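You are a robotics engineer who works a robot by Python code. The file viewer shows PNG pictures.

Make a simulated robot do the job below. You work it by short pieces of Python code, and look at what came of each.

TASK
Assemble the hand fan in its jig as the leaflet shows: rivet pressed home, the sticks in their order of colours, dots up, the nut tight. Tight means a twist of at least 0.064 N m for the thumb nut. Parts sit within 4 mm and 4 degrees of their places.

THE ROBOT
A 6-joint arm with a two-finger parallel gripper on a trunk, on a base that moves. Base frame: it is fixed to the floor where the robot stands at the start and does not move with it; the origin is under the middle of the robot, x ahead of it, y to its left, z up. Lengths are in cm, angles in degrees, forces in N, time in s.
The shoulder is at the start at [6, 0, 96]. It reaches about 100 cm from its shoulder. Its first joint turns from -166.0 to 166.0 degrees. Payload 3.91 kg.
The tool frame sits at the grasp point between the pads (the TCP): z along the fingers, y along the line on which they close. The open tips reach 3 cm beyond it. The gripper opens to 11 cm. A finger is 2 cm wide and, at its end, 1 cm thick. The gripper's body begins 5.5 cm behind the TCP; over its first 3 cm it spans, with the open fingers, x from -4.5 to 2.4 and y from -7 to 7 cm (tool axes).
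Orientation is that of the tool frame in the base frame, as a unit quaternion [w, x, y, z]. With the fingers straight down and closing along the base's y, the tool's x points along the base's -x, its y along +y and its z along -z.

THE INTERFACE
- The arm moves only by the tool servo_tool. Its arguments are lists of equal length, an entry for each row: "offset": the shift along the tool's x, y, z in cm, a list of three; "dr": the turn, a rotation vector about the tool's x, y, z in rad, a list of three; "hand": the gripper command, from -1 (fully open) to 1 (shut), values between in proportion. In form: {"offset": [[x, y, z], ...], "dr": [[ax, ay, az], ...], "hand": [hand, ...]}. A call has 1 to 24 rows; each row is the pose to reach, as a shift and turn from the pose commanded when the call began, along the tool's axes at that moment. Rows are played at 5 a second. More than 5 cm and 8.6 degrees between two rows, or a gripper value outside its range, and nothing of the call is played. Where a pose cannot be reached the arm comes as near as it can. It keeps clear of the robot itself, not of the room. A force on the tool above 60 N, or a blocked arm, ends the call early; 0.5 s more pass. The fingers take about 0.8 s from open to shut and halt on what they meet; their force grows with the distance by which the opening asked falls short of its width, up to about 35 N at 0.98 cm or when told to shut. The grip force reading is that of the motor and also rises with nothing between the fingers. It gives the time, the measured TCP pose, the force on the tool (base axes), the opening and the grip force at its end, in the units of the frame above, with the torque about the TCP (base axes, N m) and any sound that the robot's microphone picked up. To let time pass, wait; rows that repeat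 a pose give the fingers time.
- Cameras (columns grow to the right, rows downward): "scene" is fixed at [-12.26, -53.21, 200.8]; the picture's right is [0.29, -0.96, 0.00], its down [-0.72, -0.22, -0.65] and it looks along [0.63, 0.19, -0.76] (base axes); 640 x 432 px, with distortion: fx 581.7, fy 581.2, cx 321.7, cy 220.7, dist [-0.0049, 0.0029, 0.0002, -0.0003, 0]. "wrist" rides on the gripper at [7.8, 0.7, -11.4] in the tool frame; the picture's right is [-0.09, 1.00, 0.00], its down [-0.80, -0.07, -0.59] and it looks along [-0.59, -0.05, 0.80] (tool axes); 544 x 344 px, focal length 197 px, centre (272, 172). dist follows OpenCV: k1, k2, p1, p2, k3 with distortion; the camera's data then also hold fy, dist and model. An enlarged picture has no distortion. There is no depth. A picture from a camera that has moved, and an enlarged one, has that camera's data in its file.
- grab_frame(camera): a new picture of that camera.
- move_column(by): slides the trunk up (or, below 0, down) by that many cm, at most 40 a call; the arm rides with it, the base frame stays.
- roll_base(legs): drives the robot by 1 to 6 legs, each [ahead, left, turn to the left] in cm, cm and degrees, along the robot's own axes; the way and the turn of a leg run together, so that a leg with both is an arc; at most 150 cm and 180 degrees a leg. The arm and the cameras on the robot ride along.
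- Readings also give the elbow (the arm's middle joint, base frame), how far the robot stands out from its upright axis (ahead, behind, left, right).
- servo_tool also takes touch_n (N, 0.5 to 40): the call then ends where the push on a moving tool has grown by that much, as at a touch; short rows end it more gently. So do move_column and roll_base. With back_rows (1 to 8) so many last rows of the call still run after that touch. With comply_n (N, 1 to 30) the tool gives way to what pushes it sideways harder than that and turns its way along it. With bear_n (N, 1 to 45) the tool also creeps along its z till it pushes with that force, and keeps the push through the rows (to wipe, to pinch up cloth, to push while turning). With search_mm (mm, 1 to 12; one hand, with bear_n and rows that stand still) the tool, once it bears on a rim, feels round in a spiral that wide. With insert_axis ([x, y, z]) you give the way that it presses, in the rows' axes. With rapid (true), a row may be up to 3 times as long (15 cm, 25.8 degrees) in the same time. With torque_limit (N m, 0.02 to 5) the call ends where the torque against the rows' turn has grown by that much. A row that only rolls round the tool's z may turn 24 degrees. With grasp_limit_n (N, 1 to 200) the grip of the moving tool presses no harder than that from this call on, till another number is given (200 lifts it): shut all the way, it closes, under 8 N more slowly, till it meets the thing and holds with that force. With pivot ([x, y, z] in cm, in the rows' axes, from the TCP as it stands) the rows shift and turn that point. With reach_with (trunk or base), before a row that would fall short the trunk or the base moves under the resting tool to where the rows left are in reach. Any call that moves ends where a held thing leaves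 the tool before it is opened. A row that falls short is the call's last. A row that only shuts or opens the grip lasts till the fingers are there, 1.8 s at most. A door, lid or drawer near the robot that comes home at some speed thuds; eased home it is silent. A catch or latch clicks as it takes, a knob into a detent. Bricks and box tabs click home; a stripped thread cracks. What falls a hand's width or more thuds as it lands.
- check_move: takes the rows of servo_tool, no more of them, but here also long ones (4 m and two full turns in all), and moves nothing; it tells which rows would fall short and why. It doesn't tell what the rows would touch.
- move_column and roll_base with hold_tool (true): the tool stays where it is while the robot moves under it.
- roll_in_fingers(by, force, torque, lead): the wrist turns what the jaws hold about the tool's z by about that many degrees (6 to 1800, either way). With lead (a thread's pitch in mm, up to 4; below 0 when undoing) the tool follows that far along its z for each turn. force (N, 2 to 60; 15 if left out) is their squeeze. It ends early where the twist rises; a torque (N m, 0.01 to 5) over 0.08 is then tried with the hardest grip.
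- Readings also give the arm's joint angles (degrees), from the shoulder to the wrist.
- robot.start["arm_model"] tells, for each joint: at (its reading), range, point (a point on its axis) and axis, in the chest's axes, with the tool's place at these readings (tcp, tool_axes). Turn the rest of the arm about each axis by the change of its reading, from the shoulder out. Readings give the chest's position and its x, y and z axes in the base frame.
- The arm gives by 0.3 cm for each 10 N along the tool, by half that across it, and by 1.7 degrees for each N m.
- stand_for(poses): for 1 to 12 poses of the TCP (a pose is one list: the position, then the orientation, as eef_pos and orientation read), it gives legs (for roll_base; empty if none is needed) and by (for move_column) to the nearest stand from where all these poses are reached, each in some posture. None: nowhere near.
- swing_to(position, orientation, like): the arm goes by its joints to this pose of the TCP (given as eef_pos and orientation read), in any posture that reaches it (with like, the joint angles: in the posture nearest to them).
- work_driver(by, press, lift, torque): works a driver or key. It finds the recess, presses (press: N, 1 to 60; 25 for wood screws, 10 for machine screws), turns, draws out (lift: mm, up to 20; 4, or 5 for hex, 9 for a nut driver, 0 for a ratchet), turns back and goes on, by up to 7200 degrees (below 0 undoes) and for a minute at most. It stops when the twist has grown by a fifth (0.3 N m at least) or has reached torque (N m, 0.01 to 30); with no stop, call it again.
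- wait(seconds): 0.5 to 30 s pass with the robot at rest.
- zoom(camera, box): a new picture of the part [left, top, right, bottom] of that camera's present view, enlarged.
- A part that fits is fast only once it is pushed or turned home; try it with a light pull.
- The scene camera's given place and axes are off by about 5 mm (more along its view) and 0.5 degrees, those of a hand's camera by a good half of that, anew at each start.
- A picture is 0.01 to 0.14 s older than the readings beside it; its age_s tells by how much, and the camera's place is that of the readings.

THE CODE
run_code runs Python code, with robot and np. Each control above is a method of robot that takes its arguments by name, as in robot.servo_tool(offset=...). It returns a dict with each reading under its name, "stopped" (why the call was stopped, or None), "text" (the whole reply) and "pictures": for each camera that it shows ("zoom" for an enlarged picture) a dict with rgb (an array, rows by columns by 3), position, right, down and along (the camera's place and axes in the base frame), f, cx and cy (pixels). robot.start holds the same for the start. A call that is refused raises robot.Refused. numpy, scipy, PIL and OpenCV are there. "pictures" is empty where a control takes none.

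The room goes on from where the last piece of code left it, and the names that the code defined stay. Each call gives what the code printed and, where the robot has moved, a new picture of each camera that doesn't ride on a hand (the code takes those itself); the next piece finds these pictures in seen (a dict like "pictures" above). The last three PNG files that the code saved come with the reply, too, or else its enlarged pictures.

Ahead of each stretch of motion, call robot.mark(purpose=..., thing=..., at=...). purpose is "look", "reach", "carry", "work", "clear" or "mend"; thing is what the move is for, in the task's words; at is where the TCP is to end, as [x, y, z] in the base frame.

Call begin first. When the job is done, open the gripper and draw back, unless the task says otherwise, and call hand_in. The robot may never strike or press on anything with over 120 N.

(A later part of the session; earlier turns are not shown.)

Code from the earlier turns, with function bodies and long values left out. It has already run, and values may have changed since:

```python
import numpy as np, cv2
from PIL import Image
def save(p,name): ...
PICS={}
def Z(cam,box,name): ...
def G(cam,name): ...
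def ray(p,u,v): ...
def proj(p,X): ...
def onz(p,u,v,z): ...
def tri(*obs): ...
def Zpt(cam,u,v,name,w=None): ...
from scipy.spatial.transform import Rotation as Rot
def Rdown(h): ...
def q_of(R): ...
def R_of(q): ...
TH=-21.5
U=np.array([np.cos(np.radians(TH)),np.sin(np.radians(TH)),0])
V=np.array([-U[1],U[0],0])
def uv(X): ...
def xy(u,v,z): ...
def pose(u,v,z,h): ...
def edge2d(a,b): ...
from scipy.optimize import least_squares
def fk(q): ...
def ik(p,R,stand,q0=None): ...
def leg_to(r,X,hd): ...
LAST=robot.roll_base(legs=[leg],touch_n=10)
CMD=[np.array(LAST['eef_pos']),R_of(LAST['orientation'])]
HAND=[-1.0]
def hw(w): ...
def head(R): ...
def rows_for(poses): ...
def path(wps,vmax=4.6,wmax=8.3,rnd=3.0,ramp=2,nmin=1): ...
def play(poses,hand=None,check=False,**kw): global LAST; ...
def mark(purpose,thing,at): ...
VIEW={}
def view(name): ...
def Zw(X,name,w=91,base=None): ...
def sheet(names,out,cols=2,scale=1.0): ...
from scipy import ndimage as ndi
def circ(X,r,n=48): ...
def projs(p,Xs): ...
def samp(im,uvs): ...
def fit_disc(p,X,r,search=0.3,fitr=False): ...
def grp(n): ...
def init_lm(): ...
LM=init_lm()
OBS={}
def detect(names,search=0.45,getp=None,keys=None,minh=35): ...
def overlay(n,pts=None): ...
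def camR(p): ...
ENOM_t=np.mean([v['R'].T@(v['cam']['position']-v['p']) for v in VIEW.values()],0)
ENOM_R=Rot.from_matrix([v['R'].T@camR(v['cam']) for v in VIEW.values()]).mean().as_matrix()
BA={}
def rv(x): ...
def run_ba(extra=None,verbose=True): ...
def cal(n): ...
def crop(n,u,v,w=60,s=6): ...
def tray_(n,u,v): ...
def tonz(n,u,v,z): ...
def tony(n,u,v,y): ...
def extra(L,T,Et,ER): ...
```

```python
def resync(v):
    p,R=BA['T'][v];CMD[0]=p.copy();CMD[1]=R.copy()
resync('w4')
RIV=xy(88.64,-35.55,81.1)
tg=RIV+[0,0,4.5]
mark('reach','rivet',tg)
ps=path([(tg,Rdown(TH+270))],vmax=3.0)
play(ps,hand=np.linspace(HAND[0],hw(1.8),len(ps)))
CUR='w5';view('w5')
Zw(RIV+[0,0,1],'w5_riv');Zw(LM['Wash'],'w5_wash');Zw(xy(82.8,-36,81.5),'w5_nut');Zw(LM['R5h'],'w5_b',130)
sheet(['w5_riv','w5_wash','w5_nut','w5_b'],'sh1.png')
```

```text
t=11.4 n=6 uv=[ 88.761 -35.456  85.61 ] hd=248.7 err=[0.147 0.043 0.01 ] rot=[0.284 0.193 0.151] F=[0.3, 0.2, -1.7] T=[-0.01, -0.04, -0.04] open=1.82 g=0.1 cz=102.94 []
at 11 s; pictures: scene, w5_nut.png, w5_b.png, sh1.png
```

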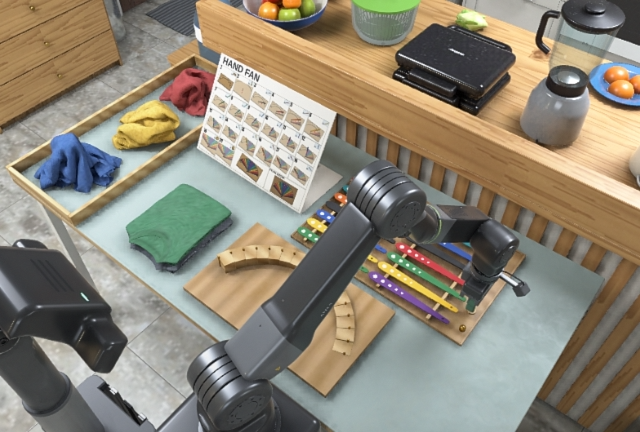

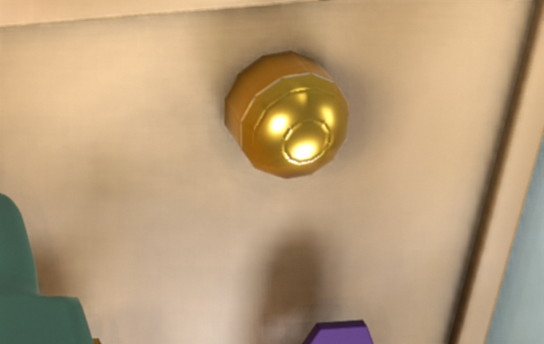

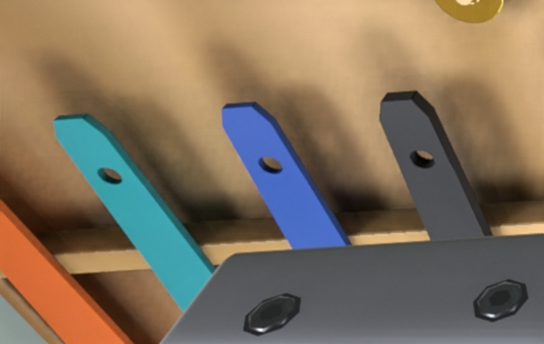

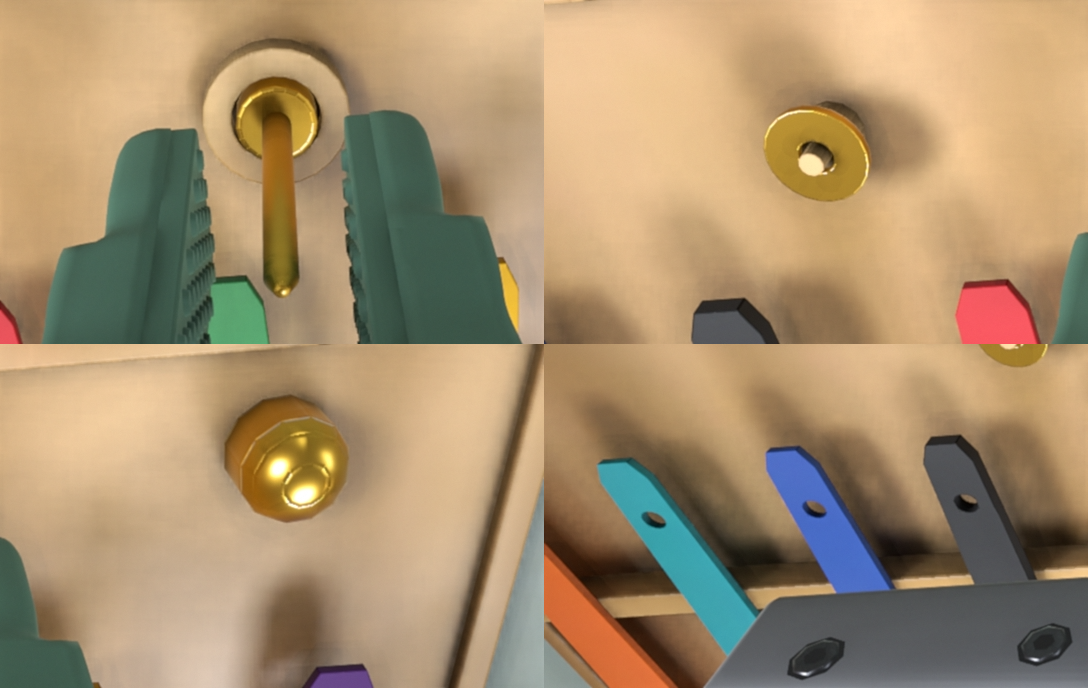

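```python
def calnom(n):
    # calibrated camera from readings only
    g=grp(n)
    if g in BA['C']: return cal(n)
    v=VIEW[g];c=v['cam'];R1=camR(c)@ENOM_R.T;R=Rot.from_matrix([v['R'],R1,R1]).mean().as_matrix()
    p=(v['p']+c['position']-R@(ENOM_t+BA['dnom']))/2
    q=dict(PICS[n]);Rc=R@BA['ER'];q.update(position=p+R@BA['Et'],right=Rc[:,0],down=Rc[:,1],along=Rc[:,2]);return q
detect(['w5_b'],search=.25,getp=calnom,keys=lambda k:k in('R4h','R5h','R6h'),minh=20)
OBS[('w5_wash','Wash')]=fit_disc(calnom('w5_wash'),LM['Wash'],.75,.2)[0]
OBS[('w5_riv','Ptip')]=np.array([283,293.])
OBS[('w5_riv','Phead')]=np.array([277,119.5]);OBS[('w4_riv','Phead')]=np.array([283,135.]);OBS[('s_parts','Phead')]=np.array([330,201.]);OBS[('wc','Phead')]=np.array([163.5,153.5]);LM['Phead']=RIV.copy()
OBS[('w5_nut','Ntop')]=np.array([306,143.]);OBS[('s_parts','Ntop')]=np.array([279,302.]);OBS[('w4_c','Ntop')]=np.array([313,95.]);LM['Ntop']=xy(82.8,-36,82.4)
run_ba(extra)
p,R=BA['T']['w5']
for k in('Ptip','Phead','Wash','Ntop','R4h'): print(k,uv(LM[k]),'tool',R.T@(LM[k]-p))
print({k:v.round(1) for k,v in BA['res'].items() if k[0].startswith('w5')})
```

```text
cost 125 n 804 Et [  7.396   0.484 -11.32 ] +- [0.079 0.015 0.049] dR [-0.003  0.022 -0.021] +- [0.058 0.041 0.06 ]
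scene [-0.454  0.093 -0.185] [-0.101 -0.128 -0.196] zstick 81.757 +- 0.073
w4 [0.067 0.001 0.063] [ 0.002 -0.011  0.018]
w0 [-0.012  0.017 -0.034] [ 0.072  0.061 -0.014]
w1 [-0.026 -0.036 -0.049] [0.014 0.01  0.009]
w2 [ 0.076  0.064 -0.02 ] [-0.04   0.01  -0.007]
w3 [ 0.015 -0.027 -0.034] [-0.029 -0.045 -0.006]
w5 [-0.063 -0.046  0.088] [-0.025 -0.08   0.074]
bad []
Ptip [ 88.641 -35.546  85.65 ] tool [0.024 0.078 0.048]
Phead [ 88.659 -35.566  81.089] tool [0.06  0.045 4.609]
Wash [ 95.621 -35.574  81.546] tool [ 0.094 -6.916  4.128]
Ntop [ 82.785 -36.349  82.055] tool [0.817 5.925 3.661]
R4h [ 97.882 -31.573  81.901] tool [-3.9   -9.191  3.778]
{('w5_b', 'R4h'): array([0.3, 0.1]), ('w5_b', 'R5h'): array([-0. ,  0.1]), ('w5_b', 'R6h'): array([-0.2,  0. ]), ('w5_wash', 'Wash'): array([ 0. , -0.4]), ('w5_riv', 'Ptip'): array([ 0.2, -1.4]), ('w5_riv', 'Phead'): array([-0.7,  1.2]), ('w5_nut', 'Ntop'): array([0.1, 0. ])}
at 11 s; pictures: none, as the robot has not moved
```

```python
resync('w5')
mark('reach','rivet',CMD[0])
tg=CMD[0]+CMD[1]@np.array([0,.05,0])
play([(tg,CMD[1])]*3,hand=1.0)
if 0.1<LAST['opening']<0.6:
    R=Rdown(TH+270);tg=LM['JH']+[0,0,8.0]
    mark('carry','rivet',tg)
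    ps=path([(CMD[0]+[0,0,6],R),(LM['JH']+[0,0,10.5]+3*U-3*V,R),(tg,R)],rnd=4);print(len(ps))
    play(ps)
    CUR='w6';view('w6')
    Zw(LM['JH']+[0,0,1.5],'w6_h')
```

```text
t=12.6 n=3 uv=[ 88.785 -35.436  85.64 ] hd=248.7 err=[ 0.14   0.038 -0.058] rot=[ 0.12   0.145 -0.074] F=[-0.4, -0.4, -0.8] T=[0.01, -0.01, 0.0] open=0.3 g=34.9 cz=102.93 ['mean force: [-0.2, -0.25, 0.03]']
15
t=16.8 n=15 uv=[53.465  1.134 89.36 ] hd=248.7 err=[-0.078  0.359 -0.11 ] rot=[-0.159  0.03   0.151] F=[-0.8, 0.2, -0.4] T=[0.01, 0.01, -0.01] open=0.3 g=35.6 cz=103.03 []
at 17 s; pictures: scene, w6.png, w6_h.png
```

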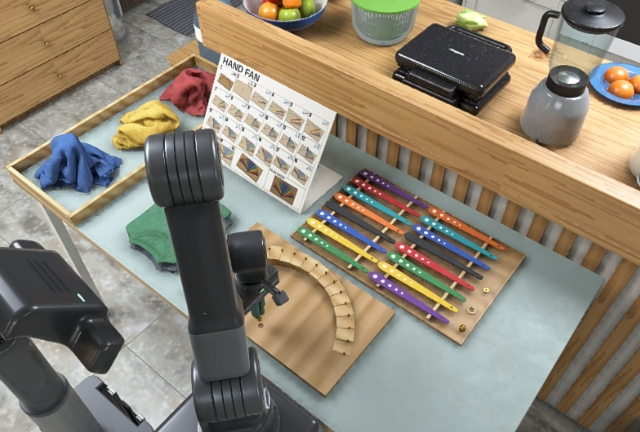

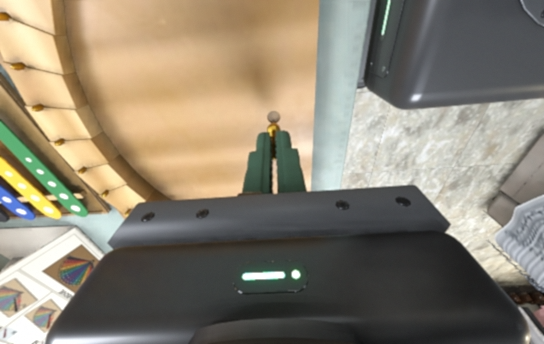

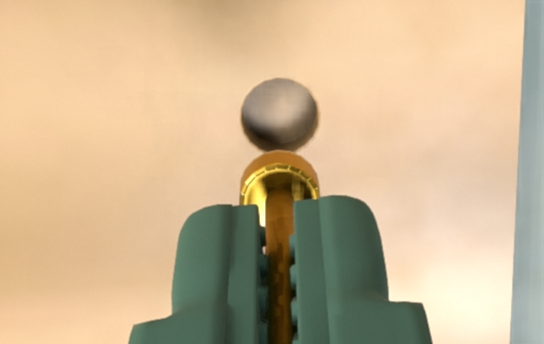

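```python
def comp(C,A,B):
    return C[0]+C[1]@(A[1].T@(B[0]-A[0])),C[1]@A[1].T@B[1]
C1=(np.array([69.6,-65.8,96.]),Rdown(TH+270))
A4=(VIEW['w4']['p']+[.047,-.024,.081],rv(np.radians([.004,-.023,.019]))@VIEW['w4']['R'])
C2=comp(C1,A4,(RIV+[0,0,4.5],Rdown(TH+270)))
C3=comp(C2,BA['T']['w5'],(CMD[0],CMD[1]))
def show(C): return uv(C[0]),np.degrees(Rot.from_matrix(C[1]@Rdown(TH+270).T).as_rotvec())
print('cmd2',show(C2),'act',show(BA['T']['w5']));print('cmd3',show(C3))
CMD[0],CMD[1]=C3
Zpt('wrist',45,60,'w6_a',120);Zpt('wrist',85,150,'w6_b',140);Zpt('wrist',45,190,'w6_c',110)
OBS[('w6_h','JH')]=fit_disc(calnom('w6_h'),LM['JH'],.645,.3)[0];print(OBS[('w6_h','JH')],fit_disc(calnom('w6_h'),LM['JH'],.645,.3,True))
detect(['w6_c'],search=.3,getp=calnom,keys=lambda k:k[:3] in('L0d','L1d','L2d'))
run_ba(extra)
print('act',show(BA['T']['w6']),uv(LM['JH']))
sheet([overlay('w6_a'),overlay('w6_b'),overlay('w6_c'),cv2.resize(crop('w6_h',280,165,115,3),(344,344))],'sh1.png')
Image.fromarray(crop('w6_h',280,170,110,8)).save('sh2.png')
```

```text
cmd2 (array([ 88.723, -35.343,  85.69 ]), array([ 0.155, -0.007,  0.243])) act (array([ 88.719, -35.522,  85.698]), array([0.259, 0.113, 0.226]))
cmd3 (array([53.652,  1.   , 89.337]), array([-0.103, -0.121,  0.017]))
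[279.179 116.092] (array([279.149, 116.133]), np.float64(80.97587643159794), np.float64(0.6512153592976763))
cost 140 n 834 Et [  7.494   0.479 -11.319] +- [0.055 0.014 0.049] dR [-0.035  0.029 -0.037] +- [0.05  0.038 0.052]
scene [-0.598  0.123 -0.066] [-0.104 -0.111 -0.215] zstick 81.749 +- 0.066
w4 [0.056 0.033 0.08 ] [ 0.009 -0.006  0.014]
w0 [-0.016  0.032 -0.034] [ 0.074  0.066 -0.011]
w1 [-0.031 -0.044 -0.024] [ 0.007  0.012 -0.002]
w2 [ 0.073  0.058 -0.003] [-0.04   0.015 -0.008]
w3 [ 0.026 -0.042 -0.01 ] [-0.034 -0.046 -0.013]
w5 [-0.072 -0.007  0.092] [-0.023 -0.079  0.075]
w6 [ 0.097 -0.131 -0.088] [-0.015 -0.033 -0.03 ]
bad [(('wa', 'JcR'), array([-1.6, -0.8]))]
act (array([53.603,  1.047, 89.272]), array([-0.174, -0.002,  0.121])) [53.591  0.812 81.479]
at 17 s; pictures: w6_c.png, sh1.png, sh2.png
```

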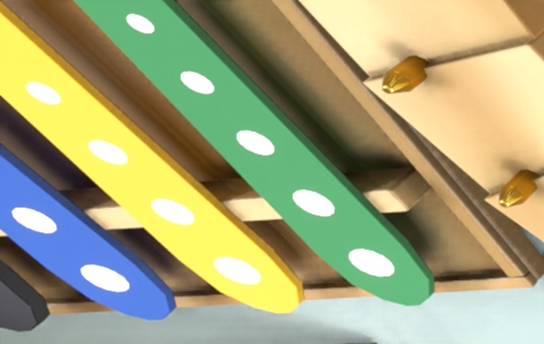

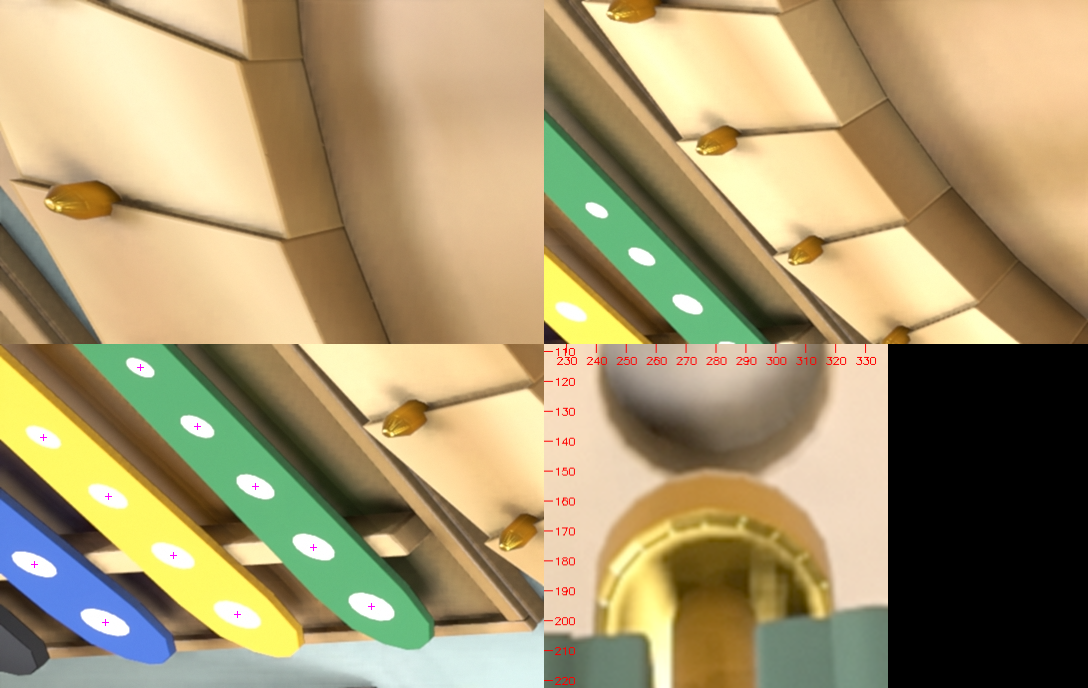

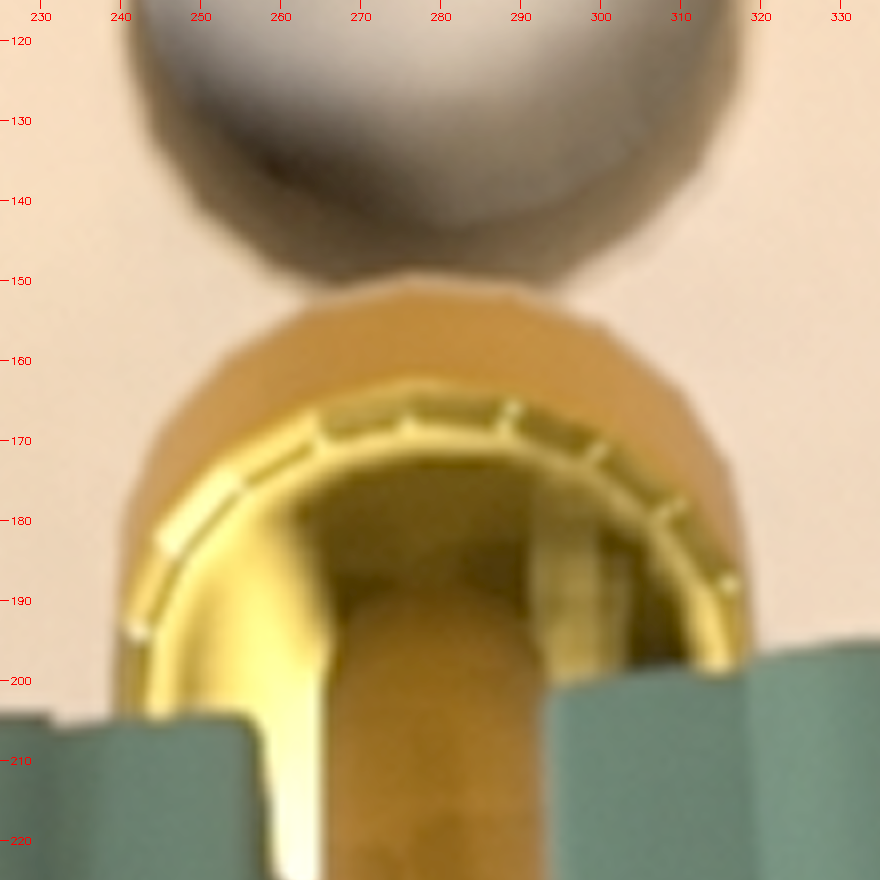

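```python
def tcam(n):
    p=dict(PICS[n]);R=BA['ER'];p.update(position=BA['Et'].copy(),right=R[:,0],down=R[:,1],along=R[:,2]);return p
def draw(n,curves,u,v,w=110,s=8,cam=None):
    c=crop(n,u,v,w,s)
    for X in curves:
        P=(projs(cam or tcam(n),X)-[u-w/2,v-w/2])*s
        for a in P: cv2.circle(c,(int(round(a[0])),int(round(a[1]))),1,(255,0,255),-1)
    return c
HD=tonz('w6_h',279.2,201.5,4.66);print(HD)
p,R=BA['T']['w6'];print('hole in tool',R.T@(LM['JH']-p))
Image.fromarray(draw('w6_h',[circ(HD,.59),circ(HD+[0,0,.52],.59),circ(R.T@(LM['JH']-p),.65)],280,155,160,5)).save('sh2.png')
```

```text
[ 0.12  -0.007  4.66 ]
hole in tool [0.214 0.022 7.793]
at 17 s; pictures: sh2.png
```

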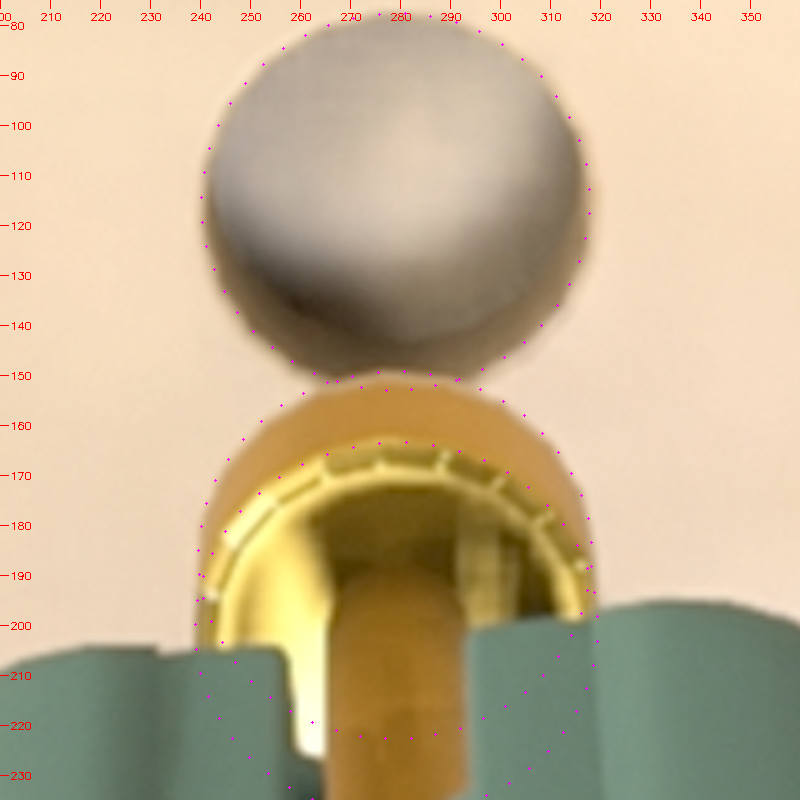

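```python
tg=CMD[0]+CMD[1]@np.array([.094,.029,2.25])
mark('carry','rivet',tg)
play(path([(tg,CMD[1])],vmax=1.5,ramp=1))
CUR='w7';view('w7');Zw(LM['JH']+[0,0,.5],'w7_h')
Image.fromarray(draw('w7_h',[circ(HD,.59),circ(HD+[0,0,.64],.59),circ([HD[0],HD[1],5.55],.65)],275,165,130,6)).save('sh2.png')
```

```text
t=17.8 n=3 uv=[53.586  0.827 87.14 ] hd=248.7 err=[-0.069 -0.056  0.053] rot=[-0.056  0.151  0.134] F=[-1.1, 0.3, -0.3] T=[-0.01, -0.02, 0.01] open=0.3 g=34.7 cz=103.04 []
at 18 s; pictures: scene, w7.png, w7_h.png, sh2.png
```

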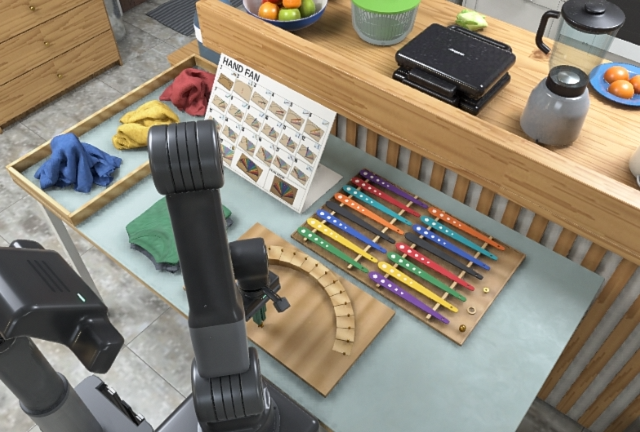

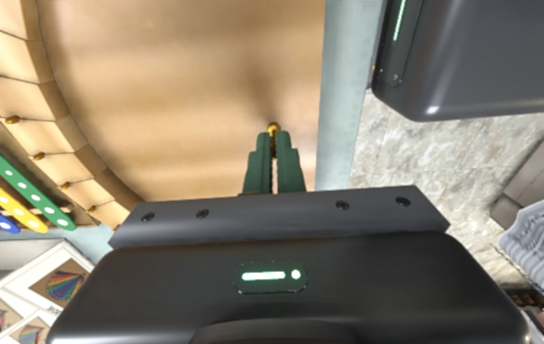

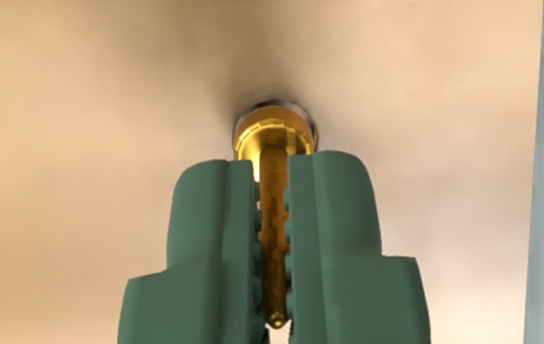

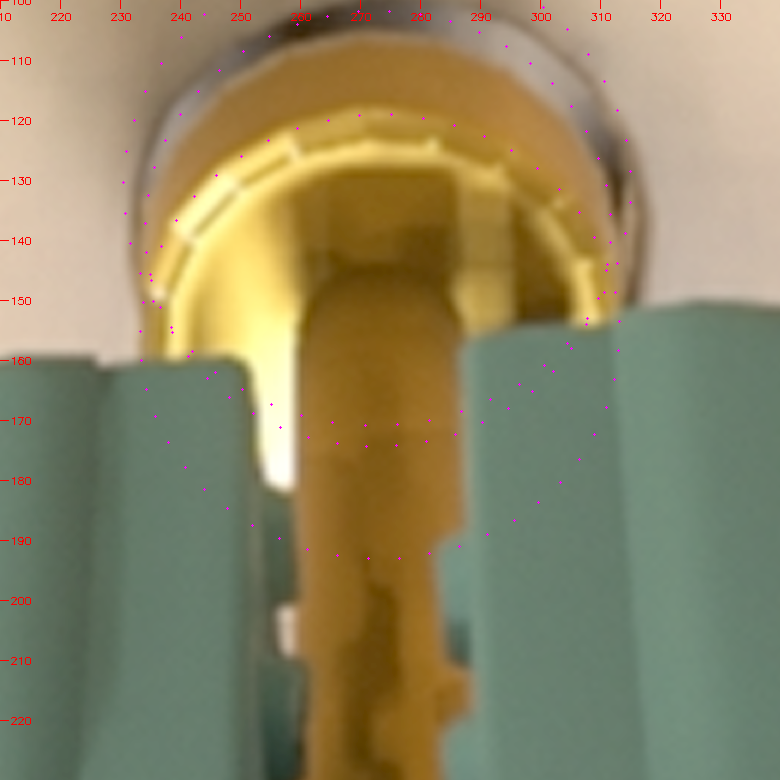

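```python
p0,R0=CMD[0].copy(),CMD[1].copy()
ps=[(p0+R0@np.array([-.05,.035,z]),R0) for z in (.1,.3,.5,.7,.9,1.1,1.3,1.5)]
mark('work','rivet',ps[-1][0])
r=play(ps,touch_n=15)
CUR='w8';view('w8');Zw(LM['JH']+[0,0,.5],'w8_h')
```

```text
STOP/soft: time_s: 20.0
eef_pos: [50.13, -18.79, 86.22]
orientation: [-0.001, -0.564, 0.826, 0.0]
force: [-2.4, 2.2, 0.5]
ft_torque: [0.05, 0.06, -0.01]
opening: 0.3
grip_force: 35.2
joint angles: [-48.0, 30.6, 0.0, 131.3, 0.0, 18.2, -41.8]
elbow: [41.64, -15.84, 142.6]
joints allow a turn about the tool's z of: [210.0, -130.0]
trunk travel left (down, up): [-44.6, 9.4]
robot x, y, heading: [20.19, -21.62, -20.9]
stands out: [32.5, 28.0, 28.0, 28.0]
chest position: [20.15, -21.63, 103.02]
chest axes: [[0.9329, -0.3602, -0.0001], [0.3602, 0.9329, -0.0008], [0.0004, 0.0007, 1.0]]
heard: snap
stopped in row 8: the force on the tool changed by as much as was asked; the commanded pose now lies on the row's line, as far along as the tool got
t=20.0 n=8 uv=[53.528  0.89  86.22 ] hd=248.7 err=[0. 0. 0.] rot=[0.039 0.216 0.134] F=[-2.4, 2.2, 0.5] T=[0.05, 0.06, -0.01] open=0.3 g=35.2 cz=103.02 ['heard: snap', "stopped in row 8: the force on the tool changed by as much as was asked; the commanded pose now lies on the row's line, as far along as the tool got"]
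at 20 s; pictures: scene, w8.png, w8_h.png
```

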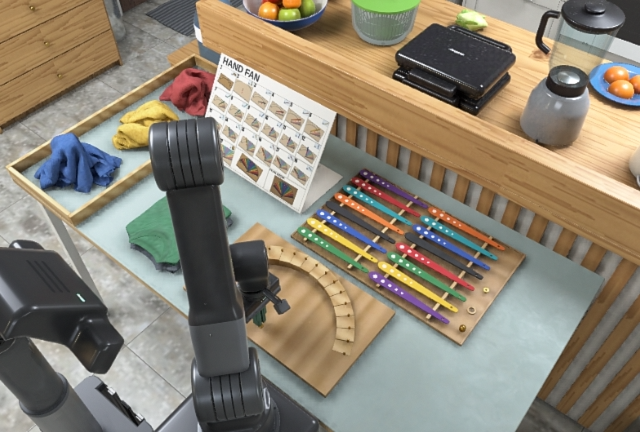

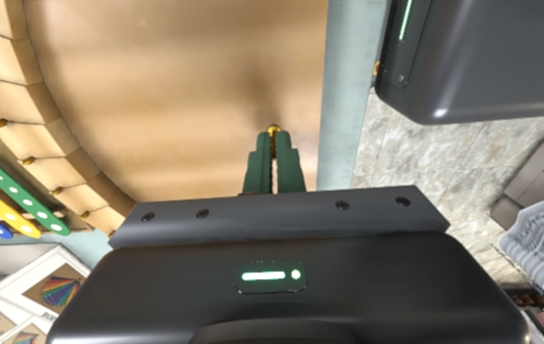

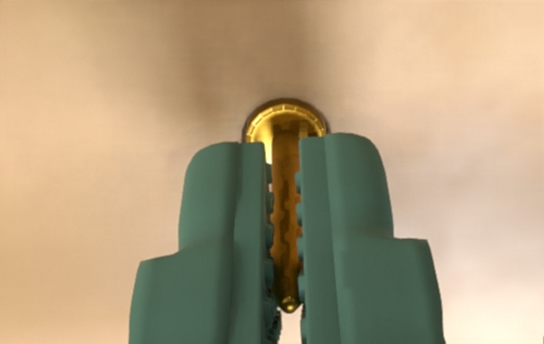

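```python
p0,R0=CMD[0].copy(),CMD[1].copy()
mark('work','rivet',p0+[0,0,.15])
r=play([(p0+[0,0,.15],R0)]*3)
```

```text
t=20.6 n=3 uv=[53.519  0.886 86.22 ] hd=248.7 err=[-0.01  0.   -0.15] rot=[0.039 0.216 0.134] F=[-0.1, 2.0, -6.7] T=[0.05, 0.01, 0.0] open=0.3 g=34.8 cz=103.02 ['mean force: [-0.3, 2.25, -5.56]']
at 21 s; pictures: scene
```

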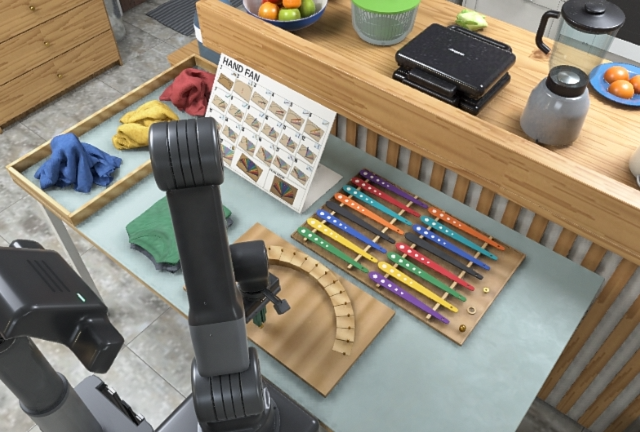

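```python
JH=LM['JH'].copy()
def pol(X):
    d=uv(X)-uv(JH);return np.array([np.hypot(d[0],d[1]),np.degrees(np.arctan2(d[1],d[0])),X[2]])
def height(n,X,u,v):
    o,d=ray(cal(n),u,v);t=((X-o)[:2]@d[:2])/(d[:2]@d[:2]);return (o+t*d)
for n,b,t in [('w6_a',(302,59),(240,61)),('w6_a',(344,228),(284,238)),('w6_b',(342,99),(292,126)),('w6_b',(406,187),(361,224)),('w6_b',(474,261),(432,304)),('w1_l',(367,34),(407,41)),('w2_l',(345,43),(381,51)),('s_hole',(250,86),(243,47))]:
    X=onz(cal(n),*b,JH[2]);print(n,pol(X),pol(height(n,X,*t)),round(height(n,X,*t)[2]-JH[2],3))
for k in('J0o','J0i','J15o','J15i','JcL','JcR'): print(k,pol(LM[k]))
sheet([crop('w5_wash',190,315,90,5),crop('w5_wash',450,300,90,5),crop('w5_riv',235,295,90,5),crop('w5_b',410,125,90,5)],'sh1.png',2)
```

```text
w6_a [ 17.888 -27.048  81.479] [ 17.889 -27.06   82.695] 1.216
w6_a [ 17.881 -17.976  81.479] [ 17.903 -18.136  82.789] 1.31
w6_b [17.935 -0.007 81.479] [17.96  -0.205 83.204] 1.725
w6_b [17.928  8.934 81.479] [17.93   8.919 83.419] 1.939
w6_b [17.926 17.969 81.479] [17.938 17.852 83.605] 2.126
w1_l [17.916 71.668 81.479] [17.911 71.859 84.653] 3.174
w2_l [17.905 71.744 81.479] [17.906 71.692 84.729] 3.25
s_hole [17.903 71.666 81.479] [17.884 71.478 84.802] 3.323
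J0o [ 22.035 -72.113  81.591]
J0i [ 17.828 -71.979  81.457]
J15o [21.661 71.724 85.252]
J15i [18.05  71.805 84.485]
JcL [22.785 99.93  81.478]
JcR [  22.817 -100.05    81.466]
at 21 s; pictures: sh1.png
```

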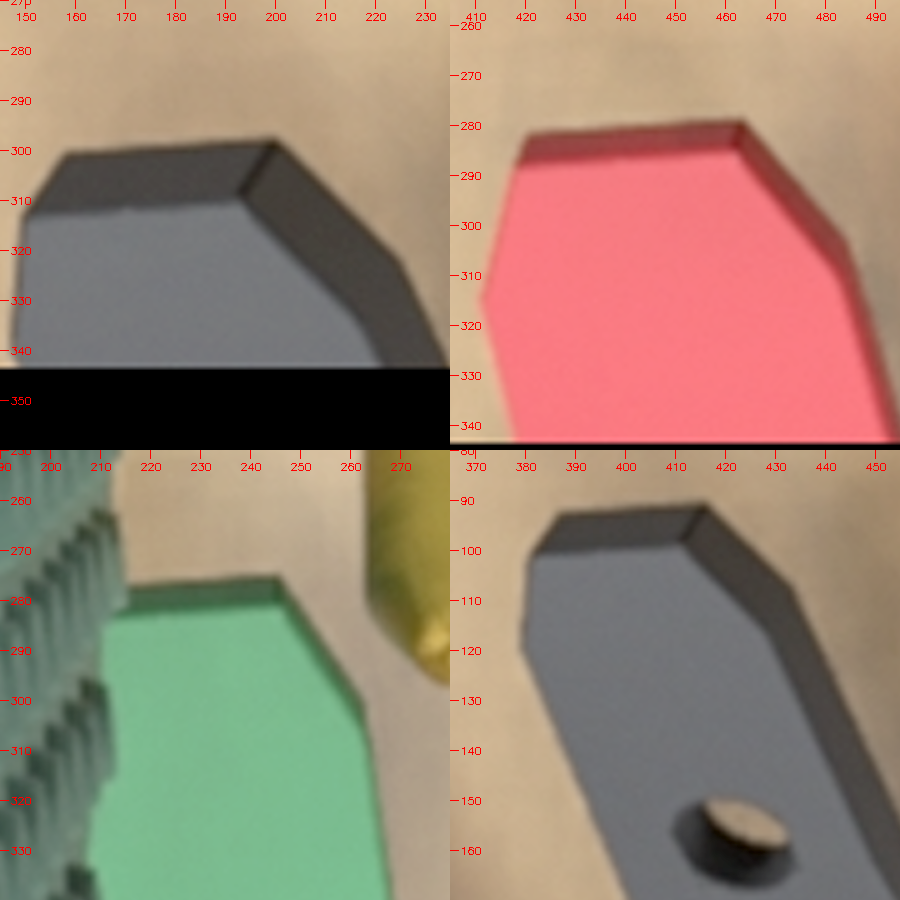

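```python
ZS=BA['zs']
for n,(u,v) in [('t2',(47,222)),('t2',(99,181)),('t2',(407,426))]: print(uv(onz(cal(n),u,v,ZS+.2)))
SDIR=np.mean([(LM[f'R{i}d0']-LM[f'R{i}h']) for i in(0,1,2,3,5,6,7)],0);SH=np.degrees(np.arctan2(SDIR[1],SDIR[0]));print('stick heading',SH,SH-TH,np.linalg.norm(SDIR))
SG=7.0
def hv(h): return np.array([np.cos(np.radians(h)),np.sin(np.radians(h)),0])
def pickpose(k):
    p=LM[k+'h']+SG*hv(SH);p[2]=ZS-.2-.2+3;return p,Rdown(SH+180)
pp,Rp=pickpose('R4')
tg=pp+[0,0,2.5]
mark('clear','rivet',CMD[0]+[0,0,5])
play([(CMD[0],CMD[1])],hand=hw(3.0))
mark('reach','black stick',tg)
ps=path([(CMD[0]+[0,0,6],CMD[1]),(tg+[0,0,3.5]-2*U,Rp),(tg,Rp)],rnd=3);print(len(ps))
play(ps)
CUR='w9';view('w9');Zw(LM['R4h'],'w9_h');Zw(pp+[0,0,-2.6],'w9_f',110);Zw(LM['R4h']+V,'w9_n',200)
```

```text
[ 97.648 -11.702  81.949]
[101.502 -12.287  81.949]
[ 97.787 -31.638  81.949]
stick heading 68.26736937088675 89.76736937088675 19.48439656752649
t=22.0 n=1 uv=[53.511  0.851 86.26 ] hd=248.5 err=[-0.03 -0.03 -0.11] rot=[-0.056  0.151 -0.025] F=[0.1, 0.2, -0.4] T=[-0.04, 0.01, 0.01] open=3.01 g=0.0 cz=103.03 ['mean force: [0.4, 0.45, 0.21]']
15
t=26.0 n=15 uv=[ 98.104 -24.714  86.93 ] hd=248.1 err=[ 0.149 -0.17   0.081] rot=[ 0.    -0.    -0.124] F=[-0.1, 0.7, -0.8] T=[-0.03, -0.03, 0.02] open=3.01 g=0.1 cz=103.04 []
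at 26 s; pictures: scene, w9_h.png, w9_f.png, w9_n.png
```

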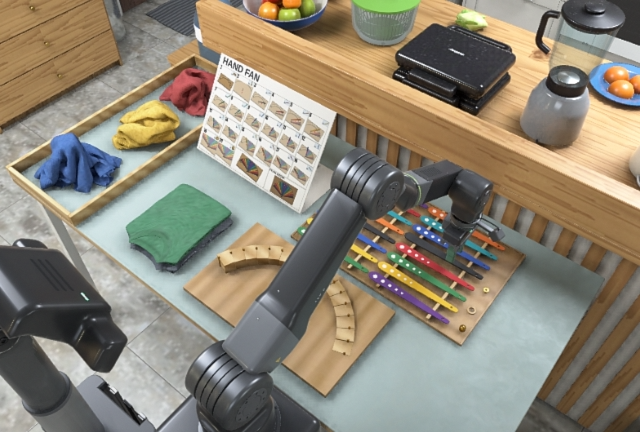

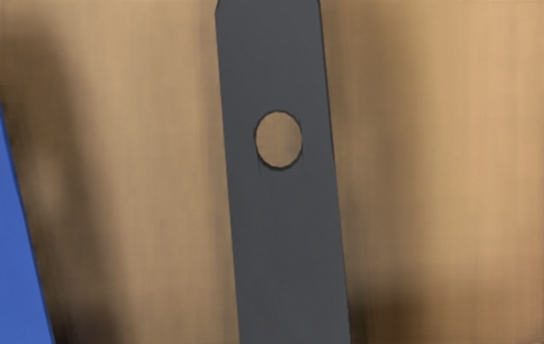

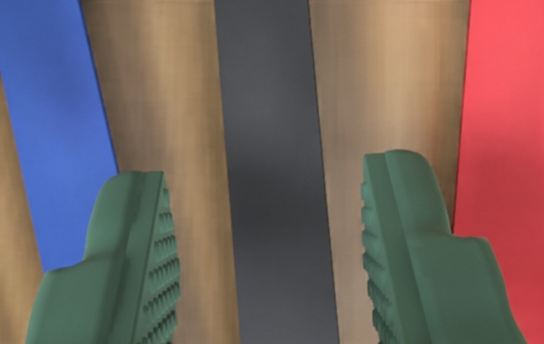

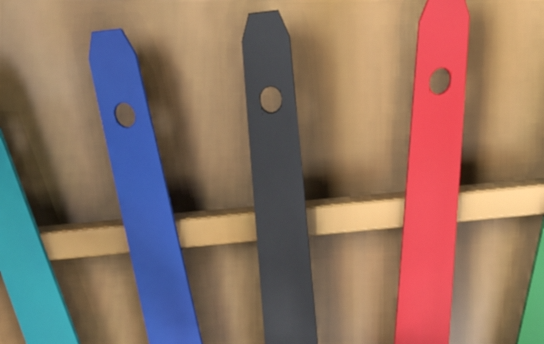

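```python
def prior_pose(g):
    v=VIEW[g];c=v['cam'];R1=camR(c)@ENOM_R.T;R=Rot.from_matrix([v['R'],R1,R1]).mean().as_matrix()
    return (v['p']+c['position']-R@(ENOM_t+BA['dnom']))/2,R
def cam_at(n,p,R):
    q=dict(PICS[n]);Rc=R@BA['ER'];q.update(position=p+R@BA['Et'],right=Rc[:,0],down=Rc[:,1],along=Rc[:,2]);return q
def locate(g,obs,sp=.055):
    """obs: list of (pic, X, pixel, sigma)"""
    p0,R0=prior_pose(g)
    def f(x):
        p,R=p0+x[:3],rv(x[3:])@R0
        return np.concatenate([x[:3]/sp,x[3:]/np.radians(.045)]+[(proj(cam_at(n,p,R),X)-c)/s for n,X,c,s in obs])
    s=least_squares(f,np.zeros(6),x_scale=[.1]*3+[.001]*3);x=s.x
    print('  locate d',x[:3],np.degrees(x[3:]),'res',s.fun[6:].round(1))
    BA['T'][g]=(p0+x[:3],rv(x[3:])@R0);p,R=BA['T'][g];BA['C'][g]=(p+R@BA['Et'],R@BA['ER']);return BA['T'][g]
def edges(n,h,yaw,ss,wf=lambda s:0.62+0.035*s,rng=.3):
    cam=tcam(n);im=ndi.gaussian_filter(np.asarray(PICS[n]['rgb']).astype(float),(.7,.7,0));H,W=im.shape[:2];out=[]
    a=np.array([-np.cos(yaw),-np.sin(yaw),0]);b=np.array([-np.sin(yaw),np.cos(yaw),0])
    for s in ss:
        e=[]
        for sg in(-1,1):
            t=np.arange(wf(s)-rng,wf(s)+rng,.004);X=h+a*s+np.outer(sg*t,b);P=projs(cam,X)
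            if P[:,0].min()<1 or P[:,0].max()>W-2 or P[:,1].min()<1 or P[:,1].max()>H-2: break
            c=np.mean([samp(im,projs(cam,X+a*d)) for d in(-.06,-.03,0,.03,.06)],0);g=np.linalg.norm(c[4:]-c[:-4],axis=1);i=np.argmax(g);e.append((X[i+2],g[i]))
        if len(e)==2: out.append((s,e[0][0],e[1][0],min(e[0][1],e[1][1])))
    return out
obs=[]
for k in('R3h','R5h'):
    c=fit_disc(calnom('w9_n'),LM[k],.26,.2);obs.append(('w9_n',LM[k],c[0],.6))
p,R=locate('w9',obs);print(show((p,R)))
zt=(R.T@(np.r_[LM['R4h'][:2],ZS+.2]-p))[2]
c=fit_disc(cal('w9_h'),np.r_[LM['R4h'][:2],ZS+.2],.26,.2,True);print(c)
h=tonz('w9_h',*c[0],zt);print('hole tool',h,uv(p+R@h))
for n,ss in(('w9_h',[-.8,-.4,.5,1,1.5]),('w9_n',[2,4]),('w9_f',[5,5.5,6,7,8,9,10])):
    for s,l,r_,g in edges(n,h,0,ss): print(n,s,'mid',((l+r_)/2)[1].round(3),'w',(r_-l)[1].round(3),round(g))
```

```text
locate d [-0.026  0.061 -0.091] [ 0.01  -0.001  0.005] res [-0.8 -0.3  1.1  0.2]
(array([ 98.031, -24.665,  86.827]), array([ 0.045, -0.077, -0.285]))
(array([278.323, 139.371]), np.float64(74.42537355192486), np.float64(0.2599761459493052))
hole tool [6.98  0.142 4.87 ] [ 97.859 -31.638  81.948]
w9_h -0.8 mid 0.136 w 1.18 42
w9_h -0.4 mid 0.138 w 1.212 35
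w9_h 0.5 mid 0.138 w 1.275 24
w9_h 1 mid 0.14 w 1.314 21
w9_h 1.5 mid 0.142 w 1.361 12
w9_n 2 mid 0.132 w 1.384 13
w9_n 4 mid 0.138 w 1.528 13
w9_f 5 mid 0.138 w 1.598 22
w9_f 5.5 mid 0.14 w 1.637 15
w9_f 6 mid 0.144 w 1.672 18
w9_f 7 mid 0.142 w 1.738 23
w9_f 8 mid 0.146 w 1.808 24
w9_f 9 mid 0.14 w 1.882 18
w9_f 10 mid 0.146 w 1.948 11
at 26 s; pictures: none, as the robot has not moved
```

```python
ZG=ZS-.4+3
def corr(g,pd,Rd=None):
    p,R=BA['T'][g]
    return CMD[0]+(pd-p),(CMD[1] if Rd is None else Rd@R.T@CMD[1])
pd=p+R@np.array([h[0]-SG,.14,0]);pd[2]=ZG
tg,Rt=corr('w9',pd)
mark('reach','black stick',tg)
ps=path([(tg,Rt)],vmax=1.5,ramp=1)
play(ps)
play([(tg,Rt)],hand=1.0)
CUR='w10';view('w10');Zw(LM['R4h'],'w10_h');Zw(pp+[0,0,-2.6],'w10_f',110);Zw(LM['R4h']+V,'w10_n',200)
```

```text
t=27.0 n=3 uv=[ 97.848 -24.719  84.48 ] hd=248.1 err=[ 0.032 -0.151  0.11 ] rot=[ 0.    -0.    -0.124] F=[0.6, 0.0, 0.1] T=[-0.01, -0.02, -0.01] open=3.01 g=0.1 cz=103.05 []
t=27.8 n=1 uv=[ 97.817 -24.666  84.44 ] hd=248.1 err=[ 0.022 -0.091  0.07 ] rot=[ 0.095  0.064 -0.124] F=[0.5, 0.3, 0.0] T=[0.01, -0.01, 0.0] open=1.7 g=35.0 cz=103.04 ['mean force: [0.05, -0.16, -0.14]']
at 28 s; pictures: scene, w10_h.png, w10_f.png, w10_n.png
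```

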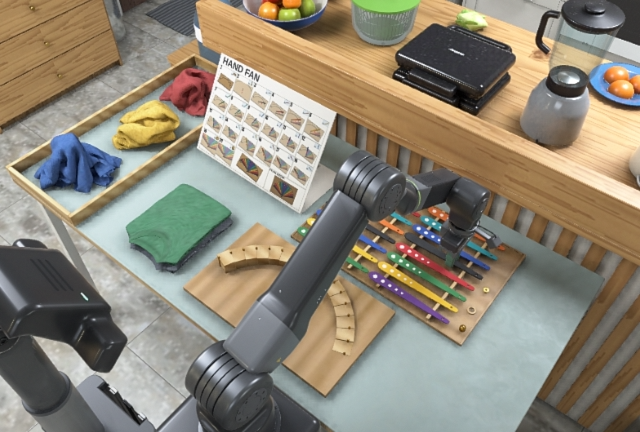

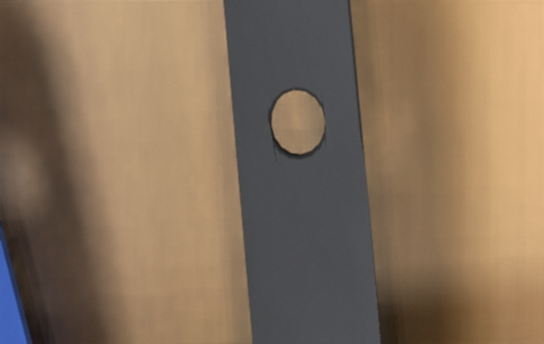

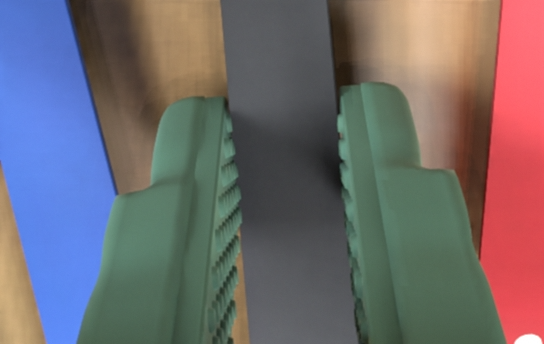

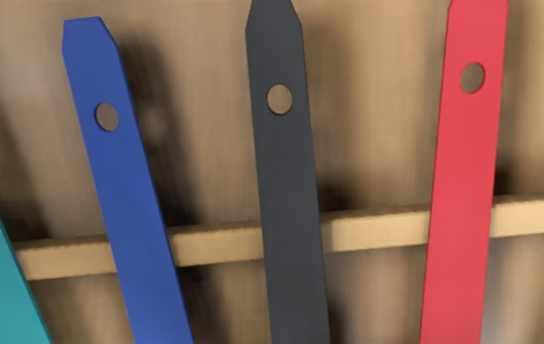

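```python
WS=lambda s:1.243+0.0707*s
def measure(g,zt,guess=None,search=.4,hole=True):
    X=np.array([SG,0,zt]) if guess is None else np.r_[guess[:2],zt]
    c=fit_disc(tcam(g+'_h'),X,.26,search,True);h=tonz(g+'_h',*c[0],zt)
    yaw=np.arctan2(h[1],h[0])
    E1=edges(g+'_h',h,yaw,[-.6,-.3,0,.3,.6,.9,1.2],lambda s:WS(s)/2,.15);E2=edges(g+'_f',h,yaw,[4.5,4.8,5.1,5.4,5.7],lambda s:WS(s)/2,.15)
    M1=np.array([(l+r)/2 for s,l,r,_ in E1]);M2=np.array([(l+r)/2 for s,l,r,_ in E2])
    k1=np.median([np.linalg.norm(r-l)/WS(s) for s,l,r,_ in E1]);k2=np.median([np.linalg.norm(r-l)/WS(s) for s,l,r,_ in E2])
    d=np.median(M1,0)-np.median(M2,0);yaw=np.arctan2(d[1],d[0]);D=zt-BA['Et'][2]
    print(f'  hole {h} r={c[2]:.3f} score={c[1]:.0f} yaw={np.degrees(yaw):.2f} edge-mid {np.median(M1,0)[1]:.3f} z by width: hole {D/k1+BA["Et"][2]:.2f} grip {D/k2+BA["Et"][2]:.2f}')
    return h,yaw
obs=[('w10_n',LM[k],fit_disc(calnom('w10_n'),LM[k],.26,.2)[0],.6) for k in('R3h','R5h')]
p,R=locate('w10',obs);print(show((p,R)))
zt=p[2]-(ZS+.2);HT,YAW=measure('w10',zt)
ZB=lambda k:JH[2]+.11+(0 if k==0 else .2+.2*k)
ANG=lambda k:TH-0.08-67.5+9*k
TIP=JH+[0,0,4.66]
def placepose(k,h,yaw,ztip):
    # tool x heading; stick's own +x (wide end -> hole) is turned by yaw about tool z (= -yaw about base z)
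    R=Rdown(ANG(k)+180+np.degrees(yaw));p=TIP-R@np.r_[h[:2],0];p[2]=ztip+3;return p,R
pa,Ra=placepose(0,HT,YAW,TIP[2]+.5);print(uv(pa),head(Ra))
ps=path([(CMD[0]+[0,0,6]-1.5*U,CMD[1]),(pa+[0,0,2.0]+2*U,rv([0,0,np.radians(6)])@Ra),(pa,Ra)],rnd=3);print(len(ps))
play(ps[:24],check=True)
```

```text
locate d [ 0.083  0.042 -0.056] [ 0.005 -0.006  0.026] res [-0.6 -0.7  0.4  0.9]
(array([ 97.825, -24.66 ,  84.383]), array([ 0.075, -0.023, -0.286]))
  hole [6.972 0.023 2.435] r=0.257 score=90 yaw=0.23 edge-mid 0.016 z by width: hole 2.43 grip 2.54
[56.255 -5.632 89.639] 91.14751483734102
22
every row is in reach
at 28 s; pictures: scene
```

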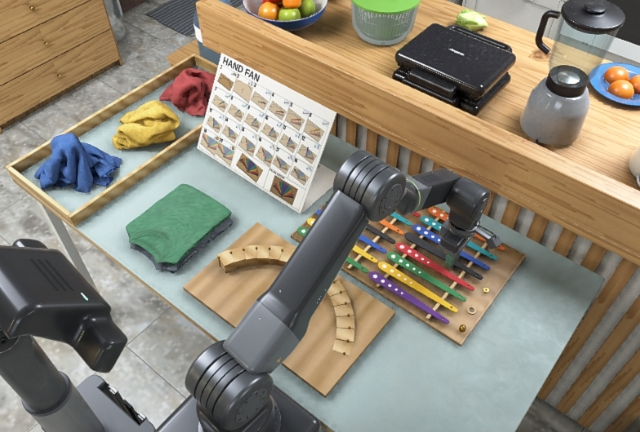

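```python
mark('carry','black stick',pa)
play(ps)
CUR='w11';view('w11')
def Zt(X,name,w=91):
    u,v=proj(tcam(CUR),X);return Zpt('wrist',u,v,name,w)
Zt(HT,'w11_h');Zt([0,0,2.6],'w11_f',110)
HT,YAW=measure('w11',HT[2],HT)
```

```text
t=33.4 n=22 uv=[56.316 -5.696 89.92 ] hd=91.1 err=[ 0.034 -0.082  0.281] rot=[-0.003  0.324 -0.013] F=[0.1, 0.3, -0.3] T=[-0.01, 0.03, -0.03] open=1.7 g=35.0 cz=102.97 []
  hole [6.971 0.024 2.435] r=0.255 score=45 yaw=0.17 edge-mid 0.017 z by width: hole 2.48 grip 2.50
at 33 s; pictures: scene, w11.png, w11_h.png, w11_f.png
```

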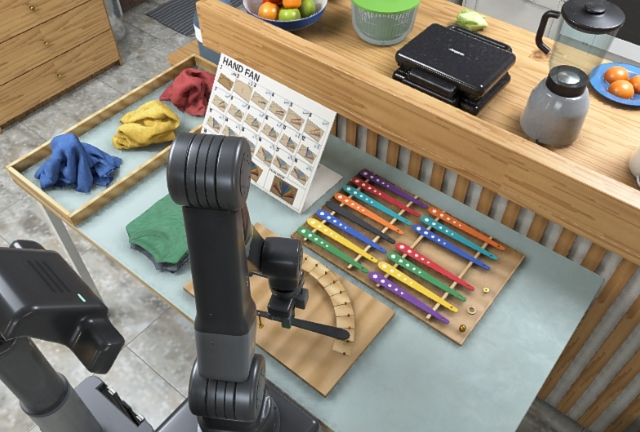

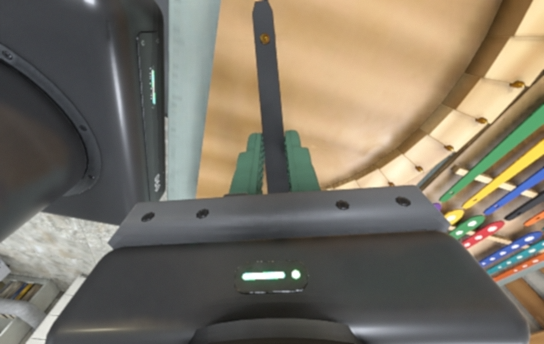

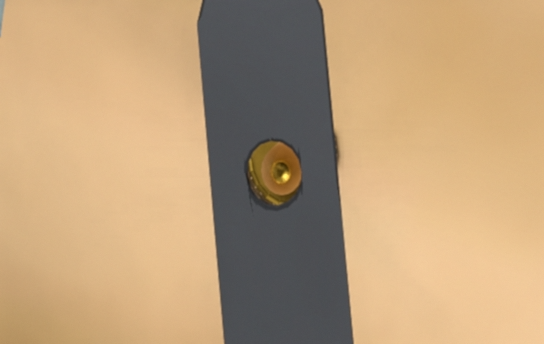

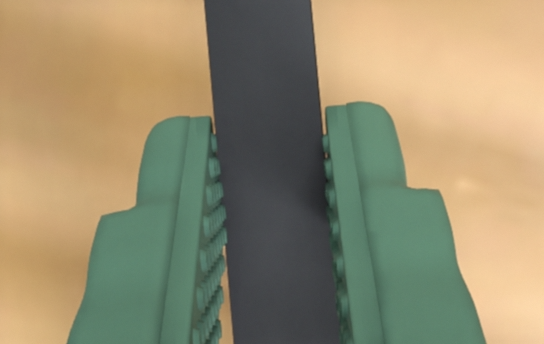

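```python
p,R=prior_pose('w11');print(uv(p),uv(VIEW['w11']['p']))
tt=tonz('w11_h',282,173.5,p[2]-TIP[2]);print('tip in tool',tt,'world',uv(p+R@tt),uv(TIP))
def thread(g,k,tt,h,yaw,zend,touch=4):
    p,R=prior_pose(g)
    Rd=Rdown(ANG(k)+180+np.degrees(yaw));tipw=p+R@tt
    pd=tipw-Rd@np.r_[h[:2],0]
    Rc=Rd@R.T@CMD[1];base=CMD[0]+np.r_[(pd-p)[:2],0];D=p[2]-zend
    print('  corr',(pd-p)[:2],np.degrees(Rot.from_matrix(Rd@R.T).as_rotvec()),'down',D)
    zs=[.15,.45]
    while zs[-1]<D-.95: zs.append(zs[-1]+.49)
    rem=D-zs[-1]
    zs+=[zs[-1]+rem*.5,zs[-1]+rem*.83,D]
    return [(base-[0,0,z],Rc) for z in zs]
ps=thread('w11',0,tt,HT,YAW,JH[2]+.12+3)
mark('carry','black stick',ps[-1][0])
play(ps,touch_n=4)
CUR='w12';view('w12');Zt(HT,'w12_h');Zt([0,0,2.6],'w12_f',110)
HT2,YAW2=measure('w12',HT[2],HT);print(uv(prior_pose('w12')[0]))
Z('scene',[250,300,370,381],'s12')
```

```text
[56.393 -5.635 89.826] [56.316 -5.696 89.92 ]
tip in tool [6.909 0.068 3.686] world [53.761  0.754 86.139] [53.591  0.812 86.139]
  corr [ 0.002 -0.061] [ 0.002 -0.351 -0.163] down 5.226451486445143
STOP/soft: time_s: 36.7
eef_pos: [50.41, -25.93, 84.67]
orientation: [-0.001, 0.7, 0.714, 0.001]
force: [-0.7, -0.4, 0.9]
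ft_torque: [-0.06, -0.03, 0.04]
opening: 1.7
grip_force: 35.3
joint angles: [-31.5, 34.2, 0.0, 132.2, 0.6, 13.5, 98.6]
elbow: [45.45, -20.1, 141.52]
joints allow a turn about the tool's z of: [70.0, -270.0]
trunk travel left (down, up): [-44.5, 9.5]
robot x, y, heading: [20.19, -21.62, -20.9]
stands out: [35.7, 28.0, 28.0, 28.0]
chest position: [20.14, -21.59, 102.97]
chest axes: [[0.9329, -0.3603, -0.0004], [0.3603, 0.9329, -0.0005], [0.0005, 0.0003, 1.0]]
stopped in row 13: the force on the tool changed by as much as was asked; the commanded pose now lies on the row's line, as far along as the tool got
t=36.7 n=13 uv=[56.406 -5.65  84.67 ] hd=91.1 err=[0. 0. 0.] rot=[0.16  0.353 0.151] F=[-0.7, -0.4, 0.9] T=[-0.06, -0.03, 0.04] open=1.7 g=35.3 cz=102.97 ["stopped in row 13: the force on the tool changed by as much as was asked; the commanded pose now lies on the row's line, as far along as the tool got"]
  hole [ 6.893 -0.061  2.435] r=0.242 score=27 yaw=0.01 edge-mid -0.004 z by width: hole 2.52 grip 2.40
[56.347 -5.548 84.684]
at 37 s; pictures: scene, w12_h.png, w12_f.png, s12.png
```

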